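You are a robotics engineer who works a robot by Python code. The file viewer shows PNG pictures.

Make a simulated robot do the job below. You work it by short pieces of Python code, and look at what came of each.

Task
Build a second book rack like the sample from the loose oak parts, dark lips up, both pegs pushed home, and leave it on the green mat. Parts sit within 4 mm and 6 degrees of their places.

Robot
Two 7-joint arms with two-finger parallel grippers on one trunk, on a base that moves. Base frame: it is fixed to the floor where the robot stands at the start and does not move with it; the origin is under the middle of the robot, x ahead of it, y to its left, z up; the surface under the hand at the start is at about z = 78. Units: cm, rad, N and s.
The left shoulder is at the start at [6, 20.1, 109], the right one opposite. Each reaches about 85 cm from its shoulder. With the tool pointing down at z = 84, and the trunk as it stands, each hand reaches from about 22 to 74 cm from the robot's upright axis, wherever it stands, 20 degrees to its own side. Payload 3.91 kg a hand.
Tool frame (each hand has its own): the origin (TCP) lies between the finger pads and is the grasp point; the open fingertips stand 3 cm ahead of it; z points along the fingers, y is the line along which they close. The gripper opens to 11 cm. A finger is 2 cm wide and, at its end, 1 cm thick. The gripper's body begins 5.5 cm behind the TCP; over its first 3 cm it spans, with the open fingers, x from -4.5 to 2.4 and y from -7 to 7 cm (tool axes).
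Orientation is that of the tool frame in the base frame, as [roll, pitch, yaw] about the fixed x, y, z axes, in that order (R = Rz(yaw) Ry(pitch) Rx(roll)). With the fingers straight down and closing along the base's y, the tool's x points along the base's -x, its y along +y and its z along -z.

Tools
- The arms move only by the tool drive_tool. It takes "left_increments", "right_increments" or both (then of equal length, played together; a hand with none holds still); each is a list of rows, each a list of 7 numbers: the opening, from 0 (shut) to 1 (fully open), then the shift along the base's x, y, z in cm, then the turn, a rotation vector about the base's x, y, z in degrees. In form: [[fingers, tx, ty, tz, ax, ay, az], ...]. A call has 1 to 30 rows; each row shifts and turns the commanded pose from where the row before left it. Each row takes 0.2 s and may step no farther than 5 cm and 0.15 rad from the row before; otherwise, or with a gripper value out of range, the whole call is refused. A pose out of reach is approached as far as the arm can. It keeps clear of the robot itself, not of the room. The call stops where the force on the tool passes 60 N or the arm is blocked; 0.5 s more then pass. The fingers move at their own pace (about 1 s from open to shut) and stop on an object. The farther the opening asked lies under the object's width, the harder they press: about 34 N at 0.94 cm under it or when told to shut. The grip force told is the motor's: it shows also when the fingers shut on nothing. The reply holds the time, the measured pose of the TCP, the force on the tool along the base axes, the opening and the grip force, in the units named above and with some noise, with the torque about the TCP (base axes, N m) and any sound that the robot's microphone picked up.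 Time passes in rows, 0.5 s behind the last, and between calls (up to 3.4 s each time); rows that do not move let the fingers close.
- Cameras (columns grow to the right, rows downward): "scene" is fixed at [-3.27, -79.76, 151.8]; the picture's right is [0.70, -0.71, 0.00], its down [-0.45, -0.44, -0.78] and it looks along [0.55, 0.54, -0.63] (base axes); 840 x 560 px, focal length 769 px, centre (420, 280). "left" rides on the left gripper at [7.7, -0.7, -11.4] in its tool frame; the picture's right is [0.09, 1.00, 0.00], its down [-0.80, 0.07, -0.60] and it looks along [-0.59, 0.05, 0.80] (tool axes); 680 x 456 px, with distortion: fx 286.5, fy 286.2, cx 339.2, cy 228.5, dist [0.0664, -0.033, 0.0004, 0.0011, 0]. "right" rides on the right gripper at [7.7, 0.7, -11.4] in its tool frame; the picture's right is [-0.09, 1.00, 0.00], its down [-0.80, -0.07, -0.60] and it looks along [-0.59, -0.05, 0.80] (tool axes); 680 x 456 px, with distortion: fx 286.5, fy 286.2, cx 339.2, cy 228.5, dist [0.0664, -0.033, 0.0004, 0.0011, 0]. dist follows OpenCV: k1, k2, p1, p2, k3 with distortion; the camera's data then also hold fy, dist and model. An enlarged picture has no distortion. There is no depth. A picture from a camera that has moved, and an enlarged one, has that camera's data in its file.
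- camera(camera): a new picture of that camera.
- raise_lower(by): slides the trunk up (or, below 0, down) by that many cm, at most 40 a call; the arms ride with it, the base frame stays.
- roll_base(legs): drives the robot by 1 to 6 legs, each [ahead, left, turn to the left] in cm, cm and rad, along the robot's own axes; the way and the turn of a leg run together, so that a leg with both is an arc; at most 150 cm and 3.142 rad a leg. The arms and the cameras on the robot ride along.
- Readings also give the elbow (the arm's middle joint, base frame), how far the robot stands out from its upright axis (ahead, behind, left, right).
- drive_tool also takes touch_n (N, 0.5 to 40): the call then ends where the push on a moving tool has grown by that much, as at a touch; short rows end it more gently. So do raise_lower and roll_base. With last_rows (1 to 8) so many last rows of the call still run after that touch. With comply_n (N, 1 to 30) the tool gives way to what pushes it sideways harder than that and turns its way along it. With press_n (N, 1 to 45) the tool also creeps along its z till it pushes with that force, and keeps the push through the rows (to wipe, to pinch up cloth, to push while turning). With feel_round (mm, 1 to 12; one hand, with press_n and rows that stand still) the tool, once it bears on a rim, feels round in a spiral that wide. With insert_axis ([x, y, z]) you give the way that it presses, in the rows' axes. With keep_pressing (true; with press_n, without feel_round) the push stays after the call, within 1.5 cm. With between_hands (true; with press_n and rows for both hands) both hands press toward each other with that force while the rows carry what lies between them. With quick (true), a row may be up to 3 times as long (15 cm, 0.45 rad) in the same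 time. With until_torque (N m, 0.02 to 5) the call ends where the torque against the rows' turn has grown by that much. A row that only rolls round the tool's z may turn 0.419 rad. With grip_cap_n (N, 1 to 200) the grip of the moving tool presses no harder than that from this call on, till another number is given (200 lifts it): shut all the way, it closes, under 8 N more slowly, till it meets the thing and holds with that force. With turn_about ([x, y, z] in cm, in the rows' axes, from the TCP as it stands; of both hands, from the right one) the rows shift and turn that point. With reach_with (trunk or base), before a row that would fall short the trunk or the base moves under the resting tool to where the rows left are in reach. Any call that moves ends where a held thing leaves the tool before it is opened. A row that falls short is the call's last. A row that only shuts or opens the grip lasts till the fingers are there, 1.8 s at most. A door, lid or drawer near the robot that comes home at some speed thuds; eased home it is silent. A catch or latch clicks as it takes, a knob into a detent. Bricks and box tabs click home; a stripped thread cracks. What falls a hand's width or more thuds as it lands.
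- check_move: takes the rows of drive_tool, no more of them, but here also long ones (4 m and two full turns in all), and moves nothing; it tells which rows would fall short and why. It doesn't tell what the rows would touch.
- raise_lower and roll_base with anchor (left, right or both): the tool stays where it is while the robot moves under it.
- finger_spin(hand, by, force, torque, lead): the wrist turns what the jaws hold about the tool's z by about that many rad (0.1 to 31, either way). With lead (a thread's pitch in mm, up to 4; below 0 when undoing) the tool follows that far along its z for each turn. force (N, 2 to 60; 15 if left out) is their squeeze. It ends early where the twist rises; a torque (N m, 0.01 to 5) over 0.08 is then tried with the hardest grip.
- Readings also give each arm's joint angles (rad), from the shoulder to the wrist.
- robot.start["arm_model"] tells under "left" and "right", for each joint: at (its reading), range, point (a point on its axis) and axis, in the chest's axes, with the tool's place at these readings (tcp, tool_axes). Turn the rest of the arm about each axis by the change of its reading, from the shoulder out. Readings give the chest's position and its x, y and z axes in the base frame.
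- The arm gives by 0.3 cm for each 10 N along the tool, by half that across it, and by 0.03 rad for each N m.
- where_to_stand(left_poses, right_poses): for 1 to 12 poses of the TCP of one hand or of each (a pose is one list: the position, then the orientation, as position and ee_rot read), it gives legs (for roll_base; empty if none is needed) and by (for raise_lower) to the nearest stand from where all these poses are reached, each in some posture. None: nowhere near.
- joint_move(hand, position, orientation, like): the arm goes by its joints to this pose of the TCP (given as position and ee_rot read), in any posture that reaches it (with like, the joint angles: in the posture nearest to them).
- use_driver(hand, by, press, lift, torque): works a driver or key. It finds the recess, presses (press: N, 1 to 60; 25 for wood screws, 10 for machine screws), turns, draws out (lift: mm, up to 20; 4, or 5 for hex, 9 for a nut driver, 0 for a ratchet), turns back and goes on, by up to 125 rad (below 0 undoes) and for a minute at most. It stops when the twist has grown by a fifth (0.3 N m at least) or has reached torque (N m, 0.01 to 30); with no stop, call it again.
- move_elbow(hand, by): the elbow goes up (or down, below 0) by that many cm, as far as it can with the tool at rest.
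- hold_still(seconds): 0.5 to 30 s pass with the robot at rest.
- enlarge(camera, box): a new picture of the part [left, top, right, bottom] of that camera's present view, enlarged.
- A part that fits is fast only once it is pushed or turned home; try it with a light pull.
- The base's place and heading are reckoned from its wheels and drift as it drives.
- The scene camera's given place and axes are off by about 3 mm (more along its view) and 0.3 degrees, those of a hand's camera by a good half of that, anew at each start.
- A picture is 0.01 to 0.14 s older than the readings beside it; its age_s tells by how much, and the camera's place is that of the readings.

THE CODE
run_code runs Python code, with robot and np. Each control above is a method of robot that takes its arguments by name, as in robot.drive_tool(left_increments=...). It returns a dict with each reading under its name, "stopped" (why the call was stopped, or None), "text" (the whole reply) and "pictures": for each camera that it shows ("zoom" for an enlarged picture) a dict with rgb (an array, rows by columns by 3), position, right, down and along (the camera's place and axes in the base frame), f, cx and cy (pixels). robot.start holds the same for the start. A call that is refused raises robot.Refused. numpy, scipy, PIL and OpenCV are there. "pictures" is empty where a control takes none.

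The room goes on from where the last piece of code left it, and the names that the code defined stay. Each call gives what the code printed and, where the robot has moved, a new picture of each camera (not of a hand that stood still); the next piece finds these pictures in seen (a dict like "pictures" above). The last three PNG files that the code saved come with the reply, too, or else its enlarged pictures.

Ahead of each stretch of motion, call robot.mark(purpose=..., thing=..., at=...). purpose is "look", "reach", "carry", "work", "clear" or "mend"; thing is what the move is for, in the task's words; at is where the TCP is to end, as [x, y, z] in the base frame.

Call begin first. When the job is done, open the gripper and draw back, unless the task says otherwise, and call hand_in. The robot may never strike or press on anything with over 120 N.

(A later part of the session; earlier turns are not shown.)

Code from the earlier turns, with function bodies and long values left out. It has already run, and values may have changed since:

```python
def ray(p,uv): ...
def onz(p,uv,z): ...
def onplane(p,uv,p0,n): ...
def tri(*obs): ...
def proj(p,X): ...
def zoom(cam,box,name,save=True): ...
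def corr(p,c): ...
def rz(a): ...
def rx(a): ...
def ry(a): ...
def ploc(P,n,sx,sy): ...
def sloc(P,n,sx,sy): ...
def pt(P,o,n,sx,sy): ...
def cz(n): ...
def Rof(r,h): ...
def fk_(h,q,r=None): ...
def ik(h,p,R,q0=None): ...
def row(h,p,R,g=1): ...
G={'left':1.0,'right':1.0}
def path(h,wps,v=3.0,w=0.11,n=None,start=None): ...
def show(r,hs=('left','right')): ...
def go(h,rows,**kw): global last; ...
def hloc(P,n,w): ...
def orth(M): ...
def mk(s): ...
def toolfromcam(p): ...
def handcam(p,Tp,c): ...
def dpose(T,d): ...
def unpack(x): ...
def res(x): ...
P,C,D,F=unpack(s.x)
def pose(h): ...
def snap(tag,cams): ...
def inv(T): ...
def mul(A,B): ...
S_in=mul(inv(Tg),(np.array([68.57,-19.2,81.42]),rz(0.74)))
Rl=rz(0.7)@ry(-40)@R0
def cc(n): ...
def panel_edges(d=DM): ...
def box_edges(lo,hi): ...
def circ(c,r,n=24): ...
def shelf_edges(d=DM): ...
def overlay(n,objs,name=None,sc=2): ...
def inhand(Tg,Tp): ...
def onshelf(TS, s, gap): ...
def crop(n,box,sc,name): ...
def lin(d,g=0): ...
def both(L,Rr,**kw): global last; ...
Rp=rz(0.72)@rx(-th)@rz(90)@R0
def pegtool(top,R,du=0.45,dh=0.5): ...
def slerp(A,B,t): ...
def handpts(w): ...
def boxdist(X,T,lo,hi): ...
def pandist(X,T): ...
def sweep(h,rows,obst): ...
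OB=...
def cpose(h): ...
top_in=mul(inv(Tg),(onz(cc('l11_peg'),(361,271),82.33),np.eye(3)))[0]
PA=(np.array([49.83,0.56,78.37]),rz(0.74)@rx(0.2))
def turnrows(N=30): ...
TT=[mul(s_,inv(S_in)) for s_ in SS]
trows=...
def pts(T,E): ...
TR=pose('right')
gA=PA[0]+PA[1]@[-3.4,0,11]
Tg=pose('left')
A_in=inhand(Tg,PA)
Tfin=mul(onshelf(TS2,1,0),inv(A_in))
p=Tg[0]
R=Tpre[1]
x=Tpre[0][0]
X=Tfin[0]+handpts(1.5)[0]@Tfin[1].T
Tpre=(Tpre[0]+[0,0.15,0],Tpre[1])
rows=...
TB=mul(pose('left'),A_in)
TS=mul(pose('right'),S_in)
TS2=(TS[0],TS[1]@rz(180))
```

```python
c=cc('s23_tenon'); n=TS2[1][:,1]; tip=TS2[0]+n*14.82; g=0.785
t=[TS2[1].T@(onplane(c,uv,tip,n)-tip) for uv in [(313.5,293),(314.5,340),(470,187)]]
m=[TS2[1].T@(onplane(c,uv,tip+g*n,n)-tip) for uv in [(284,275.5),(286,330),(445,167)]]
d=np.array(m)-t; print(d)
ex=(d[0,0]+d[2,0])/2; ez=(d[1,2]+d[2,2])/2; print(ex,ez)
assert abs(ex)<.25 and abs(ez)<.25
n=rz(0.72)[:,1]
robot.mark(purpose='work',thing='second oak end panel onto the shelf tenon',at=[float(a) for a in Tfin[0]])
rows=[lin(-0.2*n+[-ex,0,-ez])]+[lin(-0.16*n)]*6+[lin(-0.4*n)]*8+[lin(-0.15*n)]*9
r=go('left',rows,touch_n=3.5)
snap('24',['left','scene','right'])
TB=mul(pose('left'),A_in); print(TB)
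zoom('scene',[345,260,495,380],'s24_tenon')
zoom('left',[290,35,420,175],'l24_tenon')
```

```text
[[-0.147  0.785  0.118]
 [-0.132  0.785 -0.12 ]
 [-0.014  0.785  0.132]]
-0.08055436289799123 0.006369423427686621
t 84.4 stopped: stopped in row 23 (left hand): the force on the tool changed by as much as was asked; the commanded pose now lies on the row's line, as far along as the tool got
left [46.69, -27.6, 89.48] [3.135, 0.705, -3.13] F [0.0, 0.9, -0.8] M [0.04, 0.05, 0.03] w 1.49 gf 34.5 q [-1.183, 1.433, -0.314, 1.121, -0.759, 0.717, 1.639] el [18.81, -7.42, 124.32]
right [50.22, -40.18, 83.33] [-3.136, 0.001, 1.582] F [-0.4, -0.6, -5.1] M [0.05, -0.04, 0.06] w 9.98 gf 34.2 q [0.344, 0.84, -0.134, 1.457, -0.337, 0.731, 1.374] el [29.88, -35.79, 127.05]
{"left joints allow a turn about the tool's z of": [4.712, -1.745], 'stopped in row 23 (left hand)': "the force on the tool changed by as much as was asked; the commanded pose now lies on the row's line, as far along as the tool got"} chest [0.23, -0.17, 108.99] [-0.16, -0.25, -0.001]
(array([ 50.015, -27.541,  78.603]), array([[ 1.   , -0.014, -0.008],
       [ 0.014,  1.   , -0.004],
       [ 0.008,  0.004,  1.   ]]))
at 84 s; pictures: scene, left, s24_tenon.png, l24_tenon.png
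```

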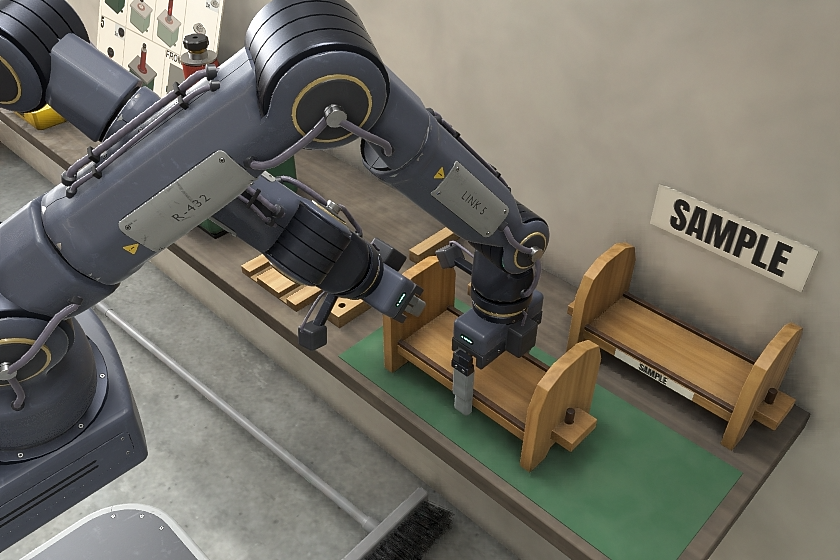

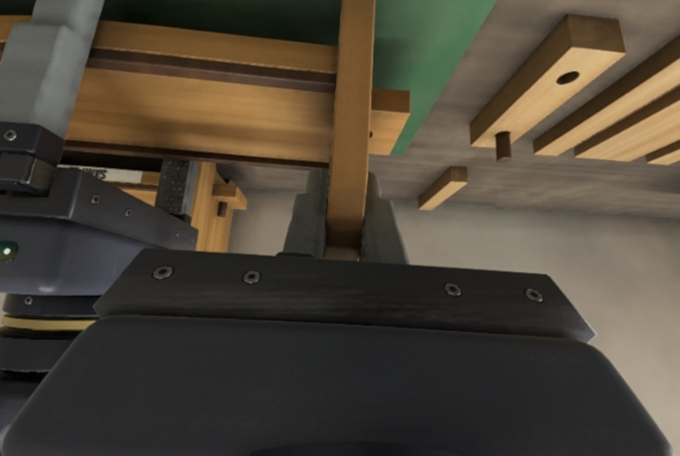

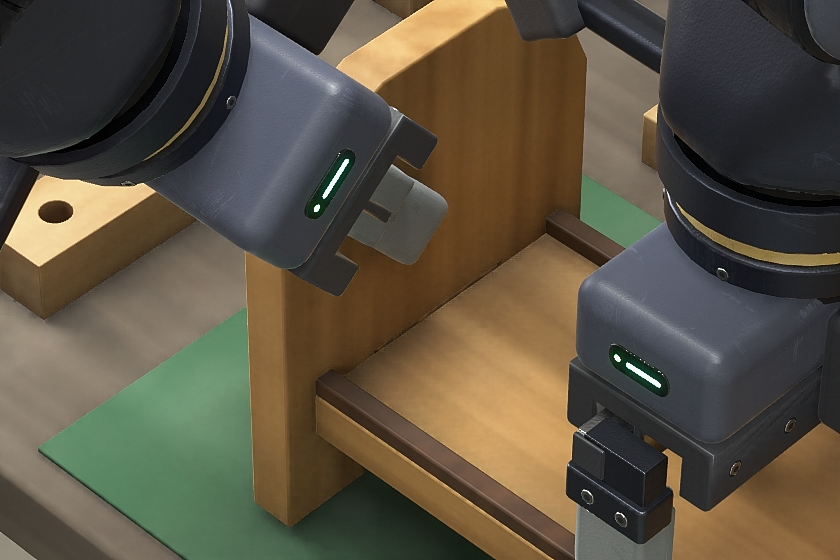

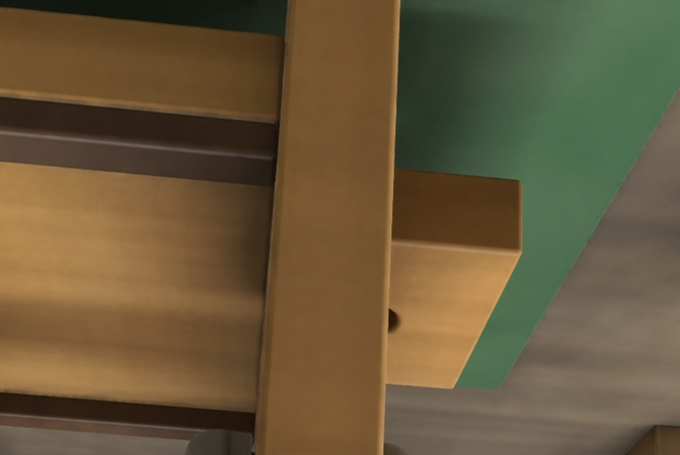

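```python
robot.mark(purpose='carry',thing='book rack onto the green mat',at=[46.7,-27.6,89.1])
rows=[lin([0,0,-0.07])]*8
r=both(rows,rows,touch_n=3.5)
snap('25',['left','scene','right'])
TB=mul(pose('left'),A_in); TR=pose('right'); print(TB, mul(TR,S_in))
zoom('scene',[345,290,615,480],'s25_all')
zoom('left',[290,35,420,175],'l25_tenon')
gP=pegtool(F['peg2']+[0.1,0,0],Rp,0.45,0.58); print(gP)
p,R=pose('left')
G['left']=0.33
wps=[(p-6.8*R[:,2],R,0.33),([43,-19.5,96.5],slerp(R,Rp,.25),0.33),([50.5,-12,93],slerp(R,Rp,.85),0.3),(gP-4.0*Rp[:,2]+[0,-1,0.3],Rp,0.28)]
prow=path('left',wps,v=2.0,w=0.11); print(len(prow))
print(robot.check_move(left_increments=prow)['text'])
G['left']=0
OB.pop('A',None)
sweep('left',prow,OB)
```

```text
t 86.2 stopped: stopped in row 7 (right hand): the force on the tool changed by as much as was asked; the commanded pose now lies on the row's line, as far along as the tool got
left [46.7, -27.6, 89.24] [3.137, 0.705, -3.13] F [0.7, -0.4, 0.2] M [0.01, 0.01, 0.01] w 1.49 gf 33.9 q [-1.183, 1.438, -0.316, 1.121, -0.761, 0.71, 1.644] el [18.45, -7.47, 123.79]
right [50.21, -40.08, 83.08] [-3.136, 0.001, 1.58] F [-0.2, 0.1, -4.5] M [-0.02, -0.02, 0.01] w 9.98 gf 33.9 q [0.344, 0.846, -0.136, 1.456, -0.337, 0.726, 1.374] el [29.79, -35.71, 127.09]
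{"left joints allow a turn about the tool's z of": [4.712, -1.745], "right joints allow a turn about the tool's z of": [2.094, -4.887], 'stopped in row 7 (right hand)': "the force on the tool changed by as much as was asked; the commanded pose now lies on the row's line, as far along as the tool got"} chest [0.23, -0.16, 108.99] [-0.16, -0.25, -0.001]
(array([ 50.039, -27.579,  78.28 ]), array([[ 1.   , -0.013, -0.008],
       [ 0.013,  1.   , -0.003],
       [ 0.008,  0.003,  1.   ]])) (array([ 50.278, -38.679,  82.624]), array([[-1.   ,  0.009,  0.001],
       [-0.009, -1.   , -0.002],
       [ 0.001, -0.002,  1.   ]]))
[ 53.115 -12.978  83.862]
25
every row is in reach
[ 46.3 -27.7  89.7] {'B': 1.1, 'R': 1.8, 'sander': 33.5}
[ 45.3 -27.7  90.7] {'B': 1.0, 'R': 2.4, 'sander': 33.6}
[ 43.8 -27.7  92.2] {'B': 1.0, 'R': 2.6, 'sander': 33.9}
[ 42.7 -27.7  93.6] {'B': 1.1, 'R': 2.6, 'sander': 34.2}
[ 42.3 -27.7  94.5] {'B': 1.7, 'R': 2.6, 'sander': 34.4}
[ 42.4 -26.7  95.2] {'B': 1.8, 'R': 2.4, 'sander': 33.6}
[ 42.5 -24.6  95.8] {'B': 2.2, 'R': 2.9, 'sander': 31.6}
[ 42.7 -22.1  96.2] {'B': 2.9, 'R': 4.9, 'sander': 29.2}
[ 42.9 -20.1  96.5] {'B': 4.4, 'R': 6.8, 'sander': 27.2}
[ 43.2 -18.9  96.5] {'B': 5.3, 'R': 7.7, 'sander': 26.0}
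[ 43.5 -17.9  96.4] {'B': 6.2, 'R': 8.5, 'sander': 24.9}
[ 44.  -16.9  96.3] {'B': 7.0, 'R': 9.4, 'sander': 23.8}
[ 44.6 -15.9  96.1] {'B': 7.8, 'R': 10.0, 'sander': 22.8}
[ 45.3 -15.   95.9] {'B': 8.7, 'R': 10.8, 'sander': 21.9}
[ 46.1 -14.2  95.6] {'B': 9.5, 'R': 11.8, 'sander': 21.0}
[ 46.9 -13.5  95.2] {'B': 10.3, 'R': 12.8, 'sander': 20.3}
[ 47.7 -13.   94.8] {'B': 10.9, 'R': 13.2, 'sander': 19.7}
[ 48.6 -12.5  94.3] {'B': 11.4, 'R': 13.4, 'sander': 18.8}
[ 49.4 -12.2  93.8] {'B': 11.9, 'R': 13.8, 'sander': 18.1}
[ 50.2 -12.   93.2] {'B': 12.1, 'R': 14.2, 'sander': 17.5}
[ 51.  -12.   92.4] {'B': 12.2, 'R': 14.4, 'sander': 16.9}
[ 51.8 -12.   90.7] {'B': 12.3, 'R': 14.3, 'sander': 15.9}
[ 52.5 -12.   89. ] {'B': 12.4, 'R': 14.2, 'sander': 14.6}
[ 52.9 -12.   88. ] {'B': 12.5, 'R': 14.1, 'sander': 13.7}
[ 53.1 -12.   87.6] {'B': 12.5, 'R': 14.1, 'sander': 13.3}
at 86 s; pictures: scene, left, s25_all.png, l25_tenon.png
```

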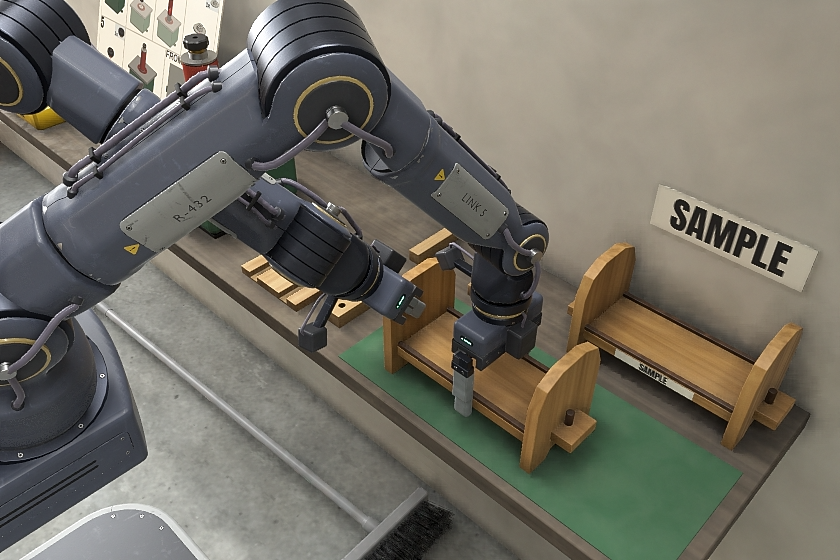

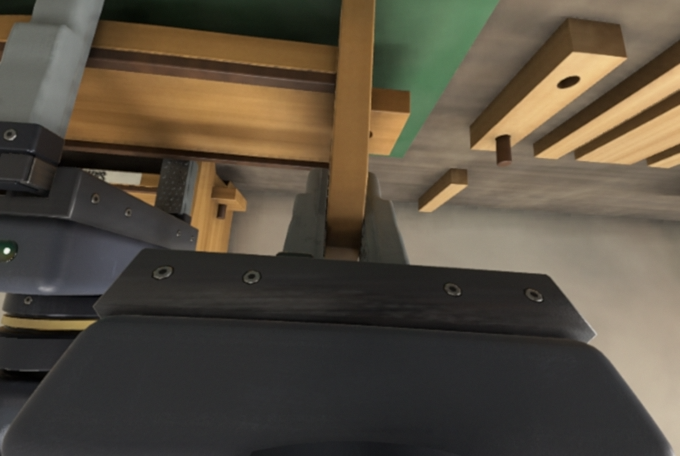

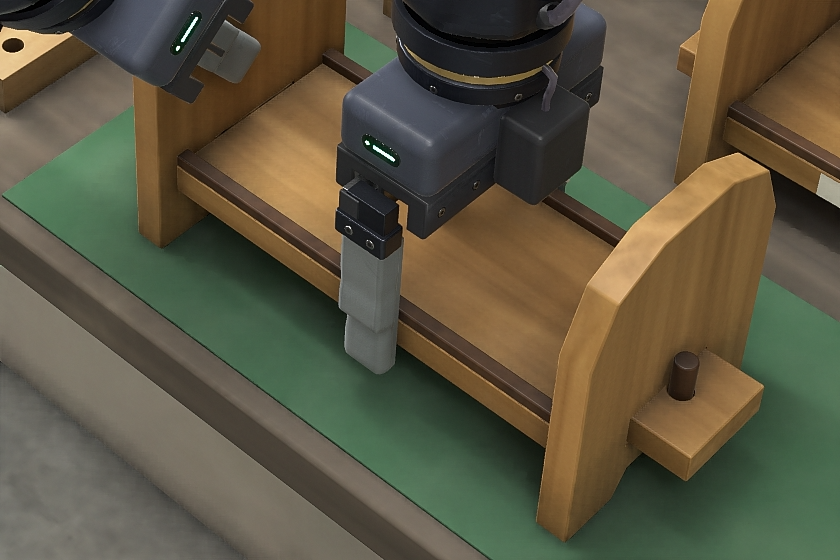

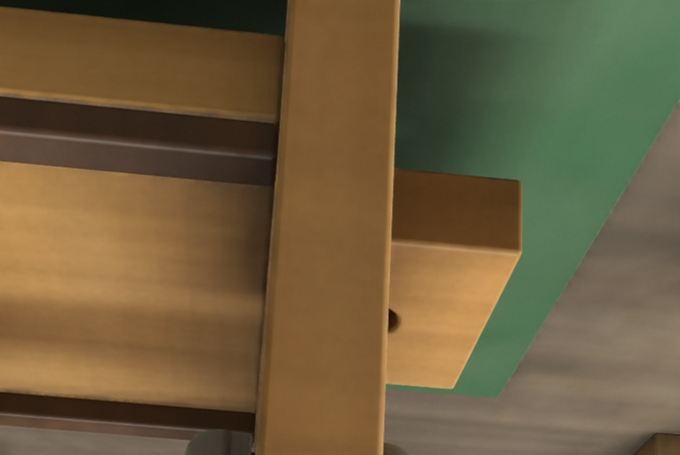

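```python
r=both([lin([0,0,-0.12])],[lin([0,0,-0.08])])
robot.mark(purpose='reach',thing='second peg',at=[float(a) for a in gP])
r=go('left',[lin([0,0,0],0.33)]+prow)
snap('26',['left','scene','right'])
Tl=cpose('left');print(Tl,pose('left')[0])
zoom('left',[250,100,430,220],'l26_peg')
```

```text
t 86.6 stopped: None
left [46.69, -27.58, 89.24] [3.141, 0.707, -3.13] F [1.2, 0.6, 3.6] M [-0.07, 0.02, 0.0] w 1.49 gf 33.5 q [-1.183, 1.438, -0.318, 1.124, -0.761, 0.709, 1.648] el [18.45, -7.47, 123.79]
right [50.17, -40.06, 83.07] [-3.136, 0.003, 1.582] F [1.1, -0.8, -3.9] M [0.03, 0.0, -0.02] w 9.98 gf 34.1 q [0.344, 0.846, -0.136, 1.457, -0.337, 0.724, 1.375] el [30.05, -35.81, 127.47]
{"left joints allow a turn about the tool's z of": [4.712, -1.745], "right joints allow a turn about the tool's z of": [2.094, -4.887]} chest [0.22, -0.16, 109.0] [-0.16, -0.25, -0.001]
t 93.5 stopped: None
left [53.03, -11.92, 87.36] [3.133, -0.522, -1.552] F [0.4, -0.5, -0.2] M [0.01, -0.06, -0.01] w 3.08 gf 0.0 q [-0.339, 1.162, 0.082, 1.304, 0.147, 0.614, 1.838] el [35.08, 14.89, 125.27]
right [50.18, -40.05, 83.05] [-3.134, 0.004, 1.579] F [-0.5, 0.2, -3.0] M [-0.02, 0.0, -0.01] w 9.98 gf 34.3 q [0.346, 0.846, -0.136, 1.457, -0.337, 0.723, 1.374] el [29.84, -36.15, 127.17]
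{"left joints allow a turn about the tool's z of": [5.585, -1.571]} chest [0.25, -0.13, 109.07] [-0.16, -0.25, -0.001]
(array([ 53.098, -11.865,  87.536]), array([[ 0.015, -1.   ,  0.   ],
       [-0.866, -0.013, -0.5  ],
       [ 0.5  ,  0.007, -0.866]])) [ 53.064 -11.893  87.448]
at 94 s; pictures: scene, left, l26_peg.png
```

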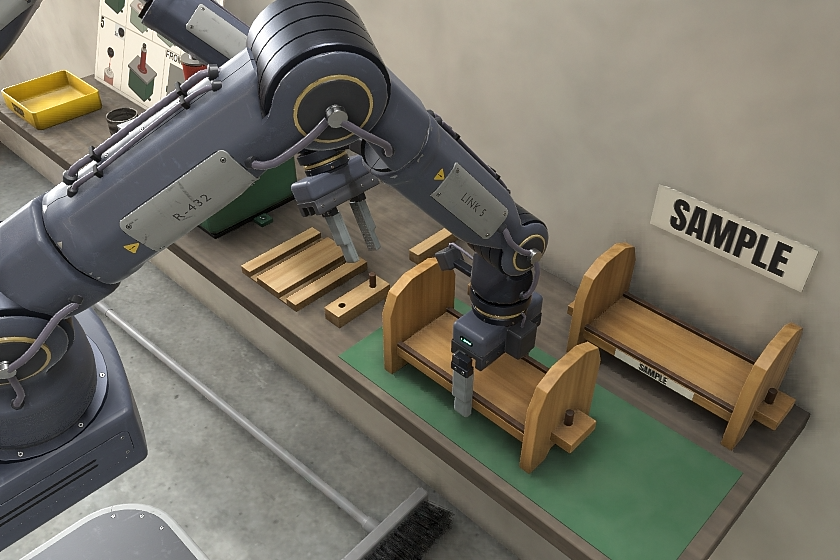

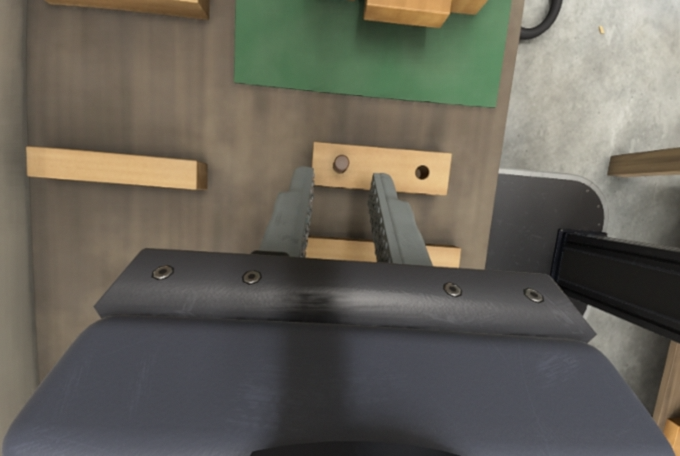

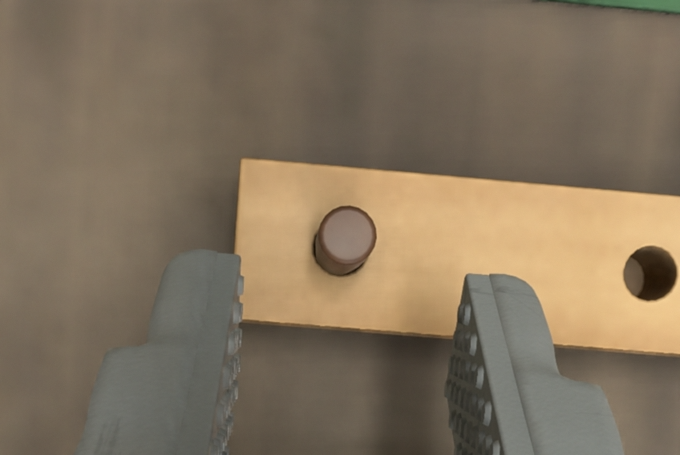

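```python
c=cc('l26_peg'); pg=onz(c,(347.5,234),82.38); print(pg)
gP=pg-Rp@[0.852,0,2.252]; print(gP)
rows=path('left',[(gP,Rp,0.25)],v=1.0,start=Tl)
r=go('left',rows,touch_n=4)
Tl=cpose('left');print(Tl)
zoom('left',[280,130,400,210],'l27_peg')
zoom('scene',[305,225,425,315],'s27_pegs')
```

```text
[ 53.077 -14.929  82.38 ]
[ 53.053 -13.065  83.904]
t 95.6 stopped: None
left [53.03, -13.08, 83.85] [-3.134, -0.52, -1.561] F [-0.4, -0.2, -1.0] M [0.01, -0.01, -0.01] w 2.8 gf 0.0 q [-0.34, 1.251, 0.08, 1.271, 0.148, 0.552, 1.819] el [36.11, 13.74, 122.53]
right [50.18, -40.05, 83.05] [-3.134, 0.004, 1.579] F [0.5, 0.5, -3.5] M [-0.04, 0.02, 0.01] w 9.98 gf 33.9 q [0.346, 0.846, -0.136, 1.457, -0.337, 0.724, 1.374] el [29.84, -36.15, 127.17]
{"left joints allow a turn about the tool's z of": [5.585, -1.571]} chest [0.24, -0.14, 109.07] [-0.16, -0.25, -0.001]
(array([ 53.17 , -13.067,  83.877]), array([[ 0.009, -1.   ,  0.011],
       [-0.866, -0.014, -0.499],
       [ 0.499, -0.005, -0.866]]))
at 96 s; pictures: scene, left, l27_peg.png, s27_pegs.png
```

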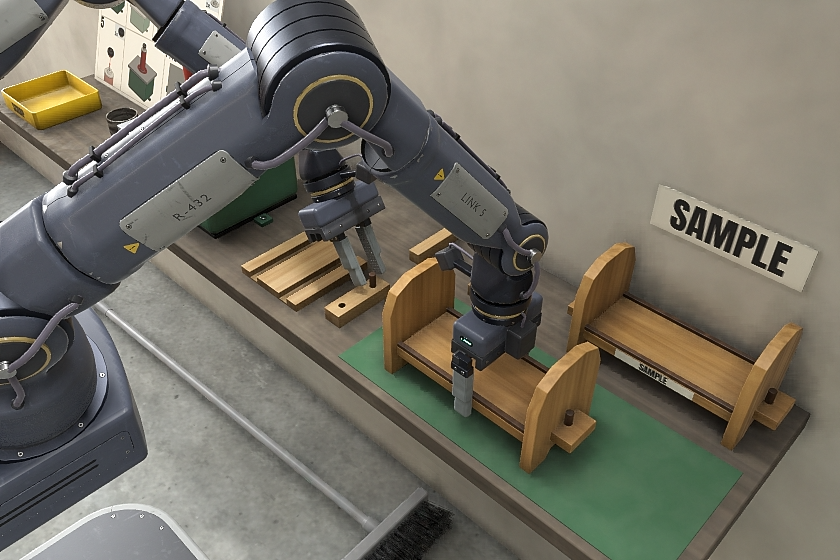

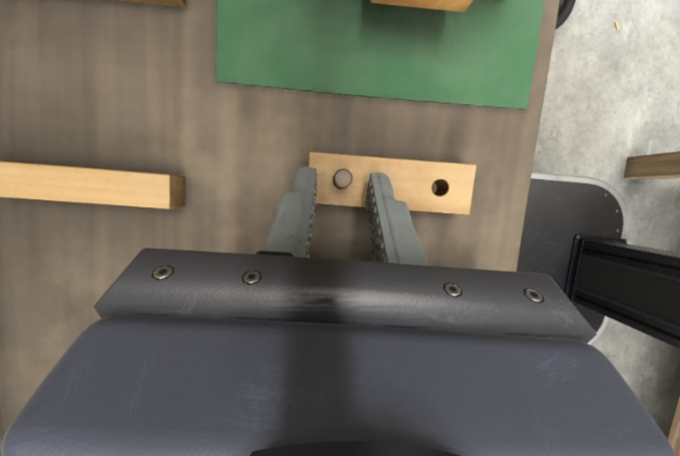

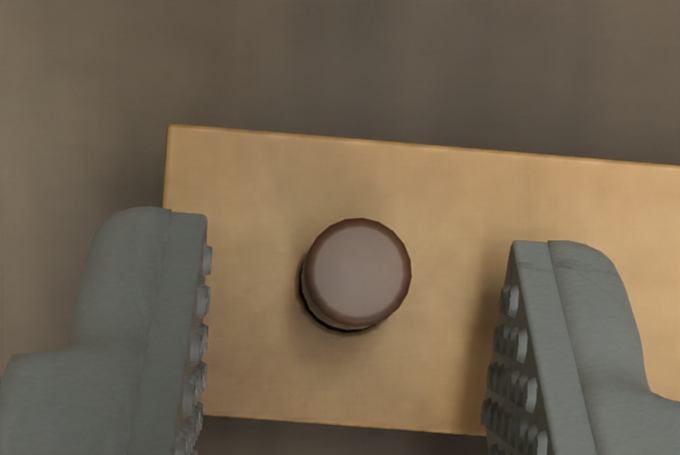

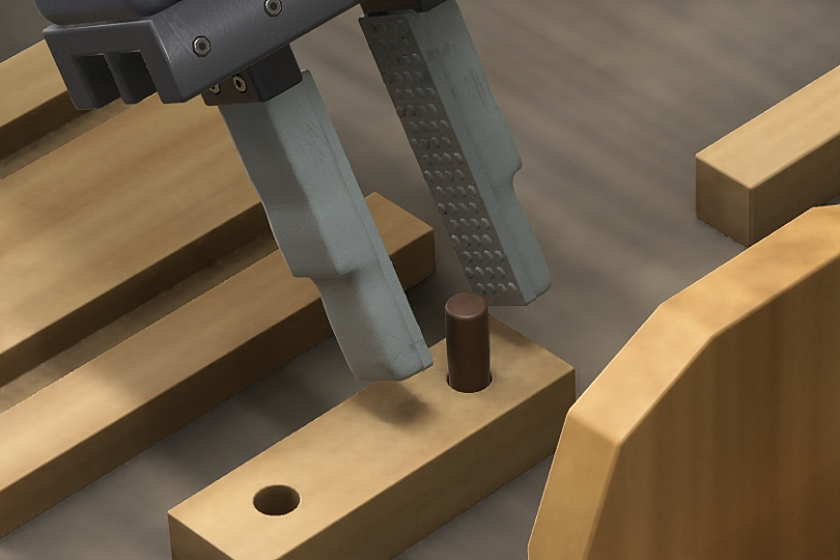

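```python
r=go('left',[lin([0,0,0],0)])
assert 0.6<r['left_grip_width']<1.1
Tg=cpose('left'); p,R=Tg
TS=mul(pose('right'),S_in); hole=TS[0]+TS[1]@[0,-12.54,0]; print(hole)
tgt=hole+[0,0.45,4.6]-R@top_in; print(tgt)
robot.mark(purpose='carry',thing='second peg',at=[float(a) for a in tgt])
rows=path('left',[(p+[0,0,1.3],R,0),(p+[0,0,2.6],R,0),(p+[-0.4,-1.4,4.7],R,0),(p+[-1.5,-5,5.5],R,0),(tgt+[0.3,2,0.3],R,0),(tgt,R,0)],v=1.1,start=Tg)
ck=robot.check_move(left_increments=rows+[lin([0,-0.5,-3])])['text'];print(ck)
assert 'every row' in ck
r=go('left',rows)
Tl=cpose('left');print(Tl,Tl[0]+Tl[1]@top_in)
zoom('left',[280,130,400,210],'l28_peg')
crop('l28_peg',(280,195,440,355),6,'c2')
```

```text
t 96.3 stopped: None
left [53.06, -13.1, 83.85] [-3.136, -0.518, -1.56] F [-0.2, 0.5, 0.5] M [0.01, 0.02, 0.02] w 0.87 gf 34.0 q [-0.342, 1.251, 0.08, 1.267, 0.148, 0.555, 1.82] el [36.11, 13.74, 122.53]
right [50.18, -40.05, 83.05] [-3.134, 0.004, 1.579] F [-0.3, 0.4, -2.6] M [-0.04, -0.01, -0.01] w 9.98 gf 34.4 q [0.346, 0.846, -0.136, 1.457, -0.337, 0.724, 1.374] el [29.84, -36.15, 127.17]
{'left_mean force': [0.15, -0.22, 0.01], 'right_mean force': [0.02, -0.08, -2.67], "left joints allow a turn about the tool's z of": [5.585, -1.571]} chest [0.24, -0.14, 109.07] [-0.16, -0.25, -0.001]
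[ 50.14  -26.114  82.591]
[ 50.124 -23.804  88.719]
every row is in reach
t 100.2 stopped: None
left [49.99, -23.82, 88.59] [-3.136, -0.518, -1.56] F [0.7, 0.5, 0.3] M [0.0, -0.02, -0.01] w 0.87 gf 33.9 q [-0.604, 1.288, 0.021, 1.126, 0.19, 0.628, 2.042] el [32.9, 5.96, 124.3]
right [50.18, -40.05, 83.05] [-3.134, 0.004, 1.579] F [0.1, 0.3, -3.2] M [-0.06, 0.01, 0.01] w 9.98 gf 34.2 q [0.344, 0.846, -0.138, 1.457, -0.339, 0.724, 1.375] el [29.74, -35.63, 127.19]
{"left joints allow a turn about the tool's z of": [5.76, -1.222]} chest [0.23, -0.17, 109.07] [-0.16, -0.25, -0.001]
(array([ 50.182, -23.801,  88.711]), array([[ 0.009, -1.   ,  0.011],
       [-0.868, -0.013, -0.496],
       [ 0.496, -0.005, -0.868]])) [ 50.2   -25.657  87.178]
at 100 s; pictures: scene, left, l28_peg.png, c2.png
```

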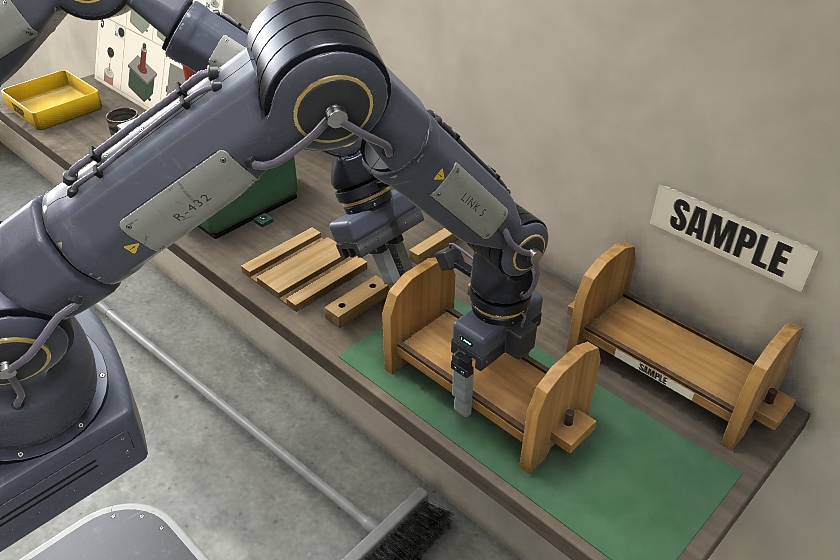

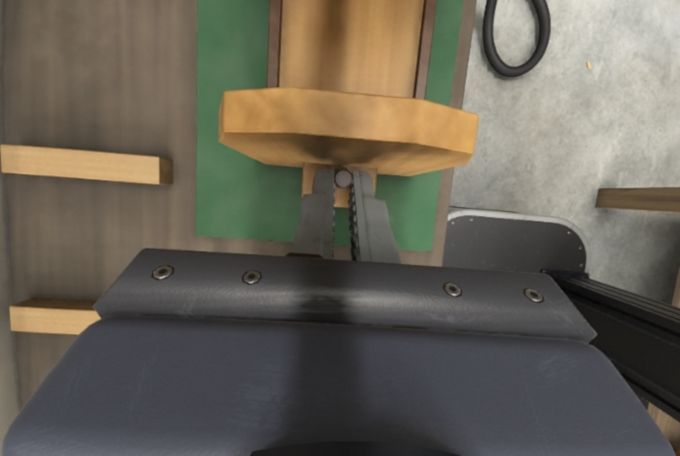

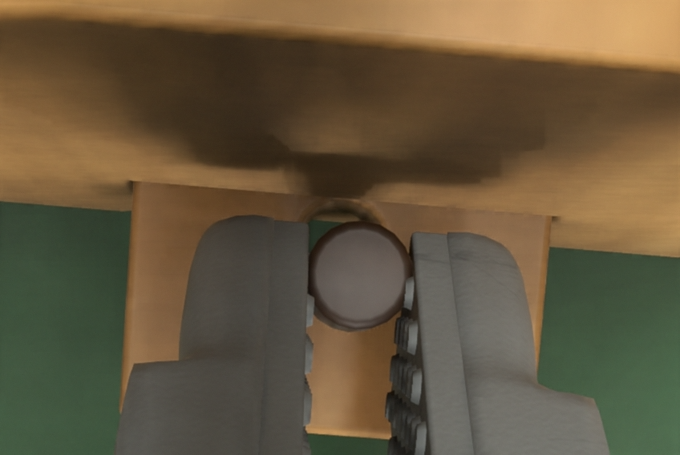

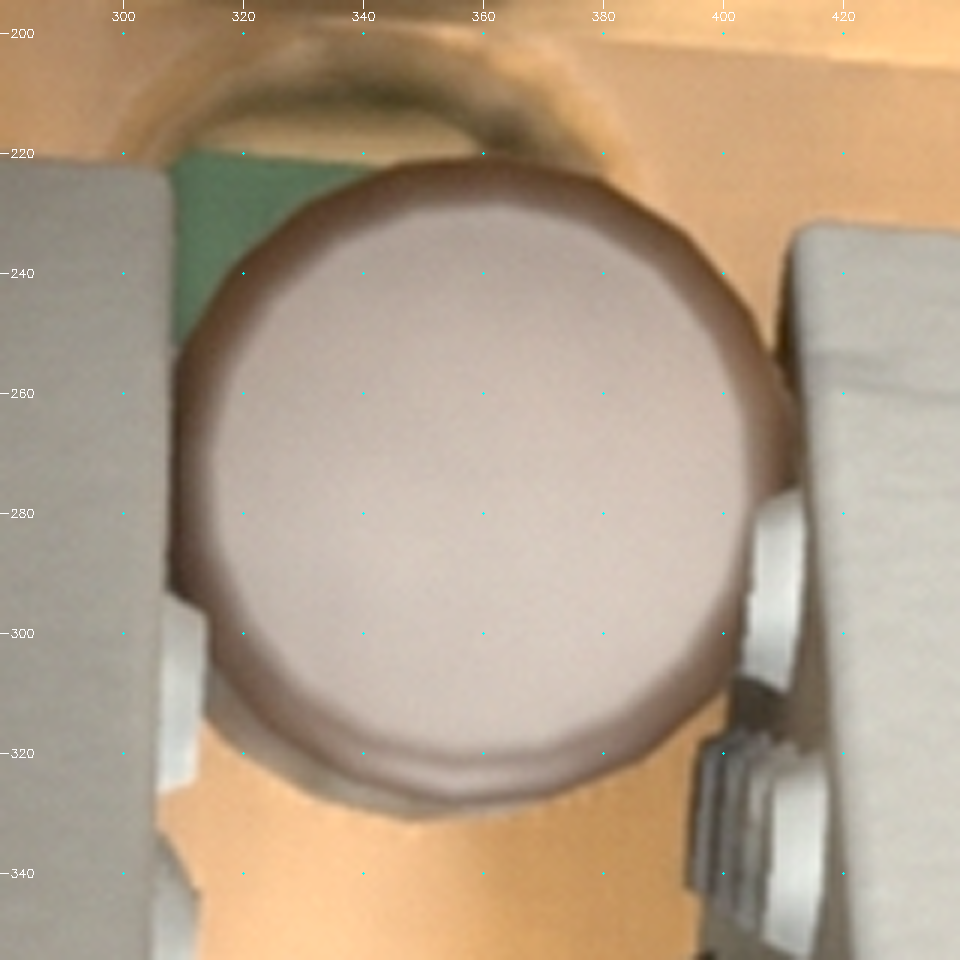

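```python
c=cc('l28_peg'); top=onz(c,(360,274.5),(Tl[0]+Tl[1]@top_in)[2]); top_in2=Tl[1].T@(top-Tl[0])
a,b=onz(c,(133,181),82.6),onz(c,(553,216),82.6); print(np.linalg.norm(a-b))
h=(a+b)/2+[-0.007,0.571,0]; tipp=onz(c,(341,294),top[2]-4); print(h-top,h-tipp)
d=(2*h-top-tipp)/2; d[2]=0
robot.mark(purpose='work',thing='second peg pushed home',at=[float(a) for a in Tl[0]+d+[0,0,-2.85]])
rows=[lin(d*0.55+[0,0,-0.05]),lin(d*0.45+[0,0,-0.1]),lin([0,0,-0.15])]+[lin([0,0,-0.17])]*7
r=go('left',rows,touch_n=4)
Tl=cpose('left');print(Tl,Tl[0]+Tl[1]@top_in2)
zoom('left',[280,130,400,210],'l29_peg')
crop('l29_peg',(280,195,440,355),6,'c2')
```

```text
5.035592123092694
[ 0.038 -0.553 -4.578] [ 0.033 -0.578 -0.578]
t 102.7 stopped: stopped in row 10 (left hand): the force on the tool changed by as much as was asked; the commanded pose now lies on the row's line, as far along as the tool got
left [49.92, -24.38, 87.56] [-3.136, -0.518, -1.56] F [0.3, -0.2, 0.3] M [-0.01, 0.02, 0.0] w 0.87 gf 33.6 q [-0.607, 1.319, 0.021, 1.101, 0.192, 0.621, 2.04] el [32.86, 5.58, 123.31]
right [50.18, -40.07, 83.04] [-3.137, 0.006, 1.583] F [-0.7, 0.6, -2.7] M [-0.02, 0.0, 0.0] w 9.98 gf 34.1 q [0.346, 0.846, -0.136, 1.457, -0.339, 0.723, 1.374] el [30.03, -35.95, 127.66]
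{"left joints allow a turn about the tool's z of": [5.76, -1.222], 'stopped in row 10 (left hand)': "the force on the tool changed by as much as was asked; the commanded pose now lies on the row's line, as far along as the tool got"} chest [0.22, -0.17, 109.07] [-0.16, -0.25, -0.001]
(array([ 49.994, -24.368,  87.679]), array([[ 0.008, -1.   ,  0.011],
       [-0.867, -0.013, -0.497],
       [ 0.497, -0.006, -0.867]])) [ 50.018 -26.195  86.149]
at 103 s; pictures: scene, left, l29_peg.png, c2.png
```

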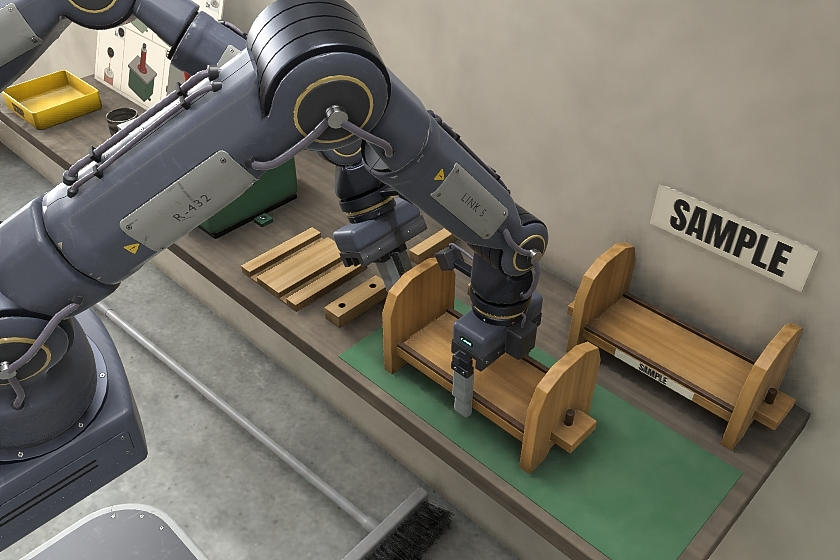

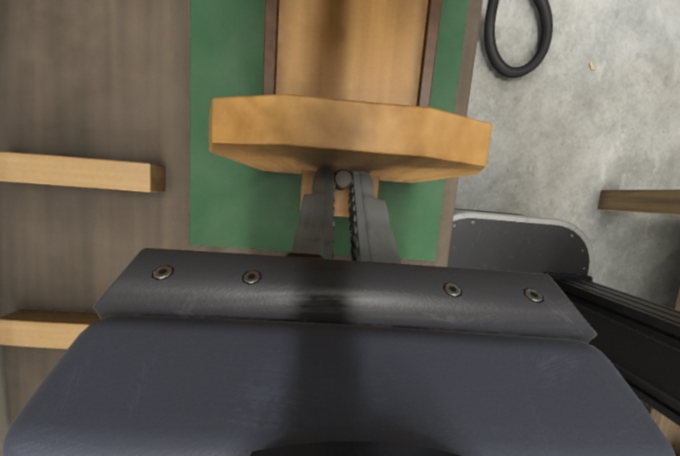

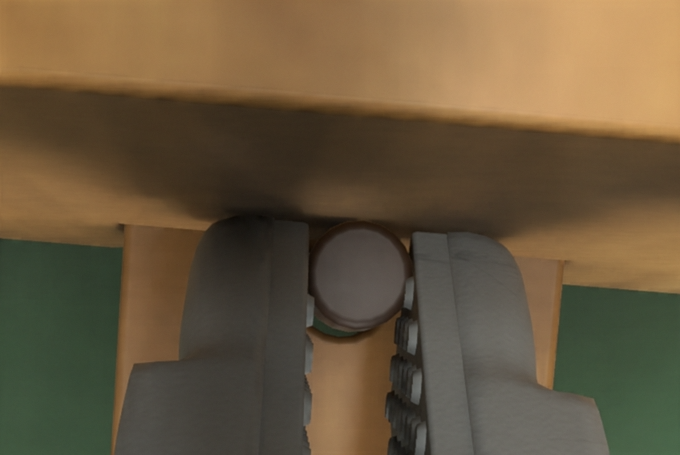

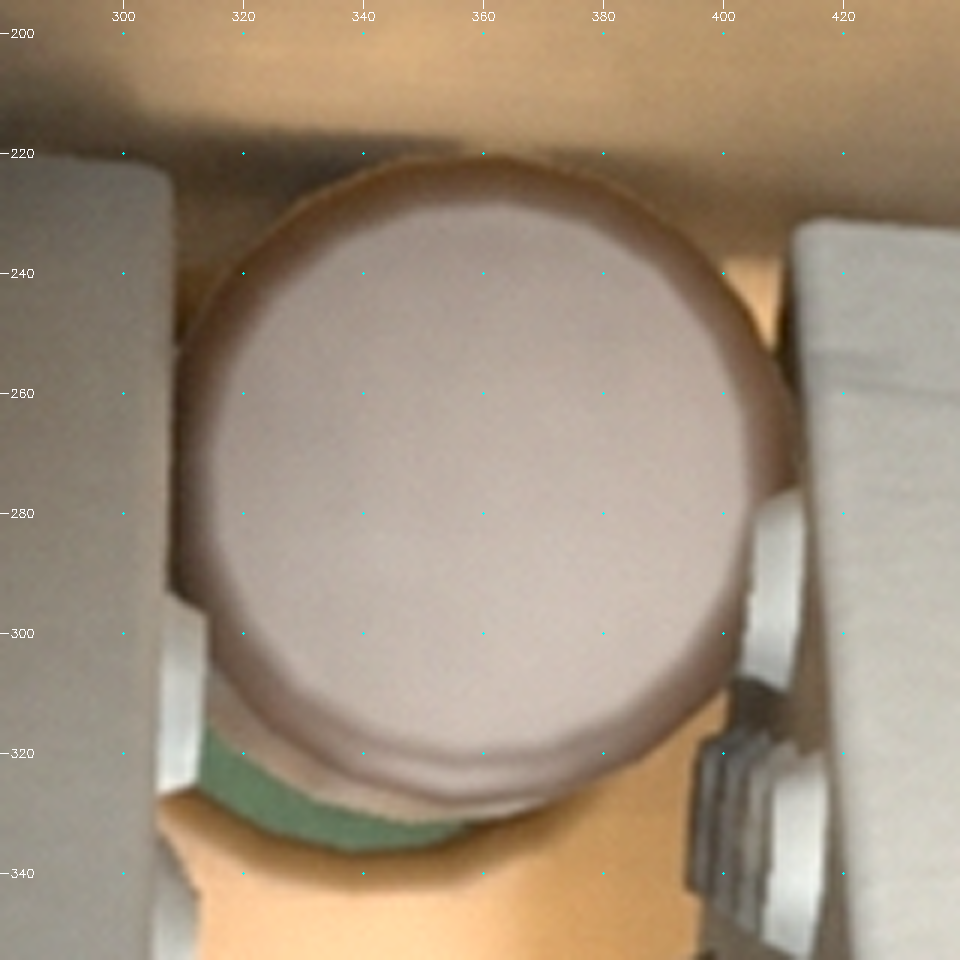

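```python
rows=[lin([0,0,-0.15])]*13+[lin([0,0,-0.1])]*9
r=go('left',rows,touch_n=30)
Tl=cpose('left');print(Tl,Tl[0]+Tl[1]@top_in2)
zoom('left',[280,130,400,210],'l30_peg')
```

```text
t 107.3 stopped: None
left [49.99, -24.42, 85.76] [-3.141, -0.529, -1.559] F [-4.3, 4.3, 19.7] M [-0.16, 0.15, -0.07] w 0.87 gf 34.3 q [-0.585, 1.361, 0.033, 1.086, 0.201, 0.597, 2.011] el [33.73, 5.56, 121.87]
right [50.16, -40.09, 83.04] [-3.138, 0.006, 1.579] F [0.0, -1.8, -3.3] M [-0.04, 0.0, -0.04] w 9.98 gf 33.3 q [0.346, 0.85, -0.138, 1.452, -0.339, 0.723, 1.374] el [30.0, -36.06, 127.09]
{"left joints allow a turn about the tool's z of": [5.76, -1.396], 'heard': 'snap'} chest [0.19, -0.18, 109.0] [-0.16, -0.25, -0.001]
(array([ 49.926, -24.348,  85.938]), array([[ 0.007, -1.   ,  0.011],
       [-0.861, -0.012, -0.508],
       [ 0.508, -0.005, -0.861]])) [ 49.947 -26.193  84.431]
at 107 s; pictures: scene, left, l30_peg.png
```

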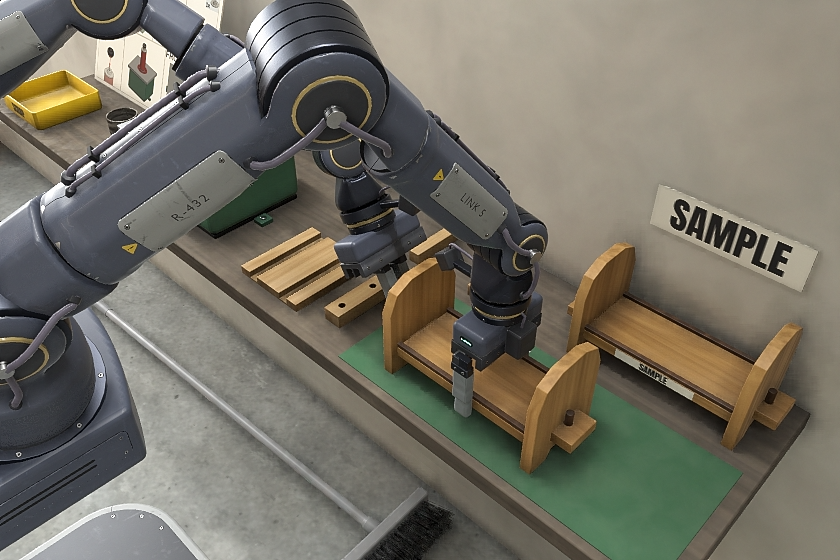

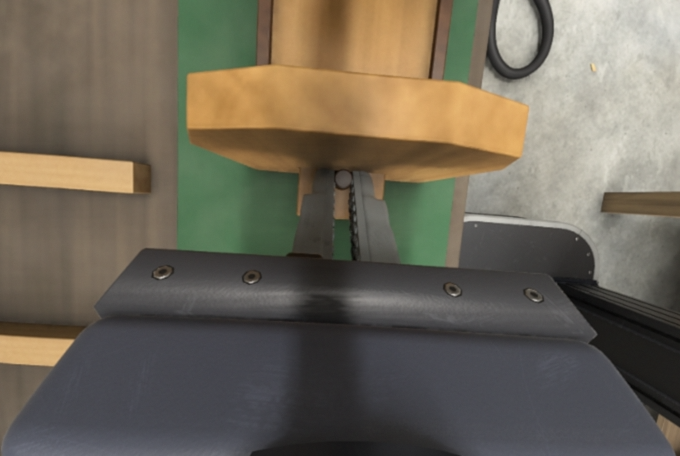

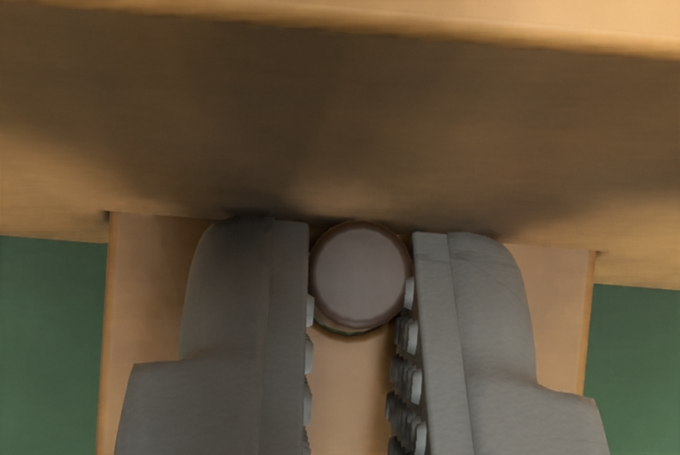

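```python
robot.mark(purpose='work',thing='second peg, light check pull',at=[50,-24.4,86.1])
rows=[lin([0,0,0.25])]*4+[lin([0,0,0.11])]*3+[lin([0,0,0])]*2
r=go('left',rows)
zoom('left',[280,130,400,210],'l31_peg')
```

```text
t 109.2 stopped: None
left [49.96, -24.38, 85.93] [-3.137, -0.516, -1.559] F [0.9, -0.1, -3.5] M [0.07, -0.02, 0.05] w 0.87 gf 34.2 q [-0.6, 1.351, 0.019, 1.094, 0.199, 0.599, 2.026] el [33.08, 5.27, 122.33]
right [50.17, -40.06, 83.11] [-3.137, -0.001, 1.583] F [-0.8, 1.3, -0.5] M [0.15, -0.01, 0.0] w 9.98 gf 34.4 q [0.349, 0.843, -0.131, 1.457, -0.335, 0.726, 1.368] el [29.55, -35.78, 126.99]
{'left_mean force': [0.69, -0.83, -3.17], 'right_mean force': [-1.25, 0.89, -1.49], "left joints allow a turn about the tool's z of": [5.76, -1.396]} chest [0.22, -0.15, 109.01] [-0.16, -0.25, -0.001]
at 109 s; pictures: scene, l31_peg.png
```

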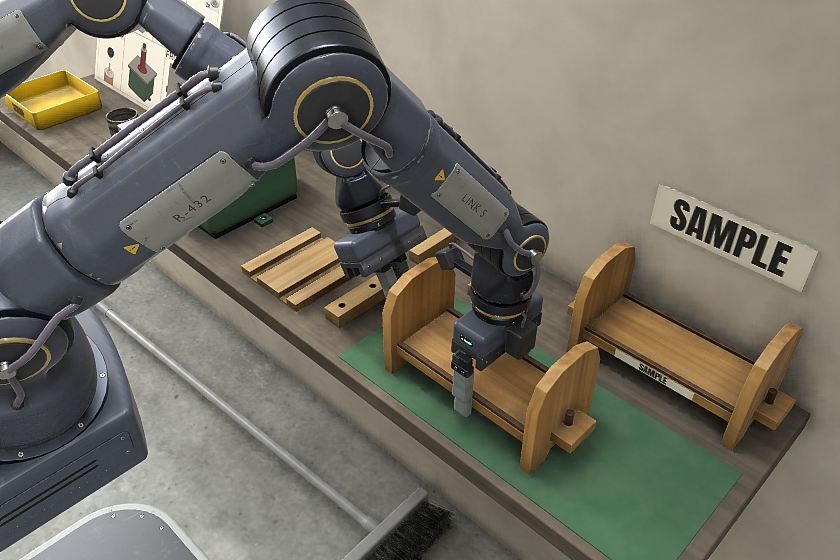

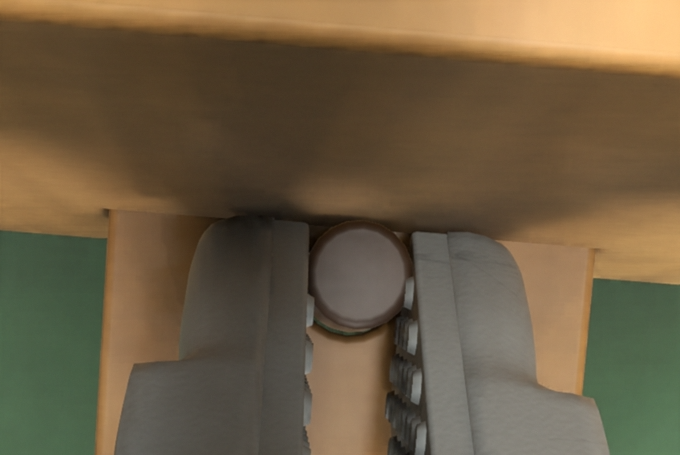

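```python
p,R=pose('left'); e=p+[-2,11,13]
robot.mark(purpose='clear',thing='second peg',at=[float(a) for a in e])
G['left']=0.25
rows=path('left',[(p+[0,2.4,3.8],R,0.4),(e,R,1.0)],v=2.5)
r=go('left',[lin([0,0,0],0.25)]+rows)
p,R=pose('right'); e=p+[-3,0,21]
robot.mark(purpose='clear',thing='book rack',at=[float(a) for a in e])
G['right']=1.0
rows=path('right',[(p+[0,0,2],R,1),(p+[0,0,5],R,1),(e,R,1.0)],v=2.5)
r=go('right',[lin([0,0,0],1.0)]+rows)
snap('32',['left','scene','right'])
zoom('scene',[340,220,820,500],'s32_all')
zoom('left',[220,0,400,150],'l32_peg')
TSf=(np.array([50.25,-38.65,82.56]),rz(0.6))
zoom('scene',[360,245,630,480],'s32_b',False)
overlay('s32_b',[(onshelf(TSf,1,0),panel_edges()),(TSf,shelf_edges()),(onshelf(TSf,-1,0),panel_edges()),(TSf,np.array(circ([0,-12.54,1.79],.5)))])
```

```text
t 112.2 stopped: None
left [47.99, -13.39, 99.14] [-3.131, -0.518, -1.562] F [-0.3, -0.6, 0.6] M [-0.02, -0.01, 0.02] w 11.01 gf 0.1 q [-0.527, 0.876, 0.01, 1.478, 0.204, 0.696, 1.962] el [28.34, 15.38, 134.07]
right [50.18, -40.1, 83.05] [-3.136, 0.002, 1.581] F [-0.3, -1.1, -2.2] M [0.03, 0.0, -0.03] w 9.98 gf 33.5 q [0.347, 0.846, -0.136, 1.456, -0.339, 0.723, 1.372] el [29.81, -36.06, 127.13]
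{"left joints allow a turn about the tool's z of": [5.76, -1.571]} chest [0.2, -0.1, 109.01] [-0.16, -0.25, -0.001]
t 115.7 stopped: None
left [47.99, -13.42, 99.12] [-3.131, -0.518, -1.562] F [0.1, -0.8, 0.2] M [0.01, 0.0, 0.0] w 11.01 gf 0.1 q [-0.527, 0.88, 0.01, 1.475, 0.204, 0.698, 1.962] el [28.53, 15.31, 133.77]
right [47.22, -40.16, 104.04] [-3.136, 0.002, 1.581] F [0.6, -0.2, 0.6] M [0.01, -0.01, -0.01] w 11.01 gf 0.1 q [0.209, 0.414, -0.141, 1.47, -0.304, 1.162, 1.332] el [19.34, -33.19, 137.14]
{"right joints allow a turn about the tool's z of": [2.618, -4.712]} chest [0.27, -0.04, 109.11] [-0.16, -0.25, -0.001]
at 116 s; pictures: scene, right, left, s32_all.png, l32_peg.png, s32_b_o.png
```

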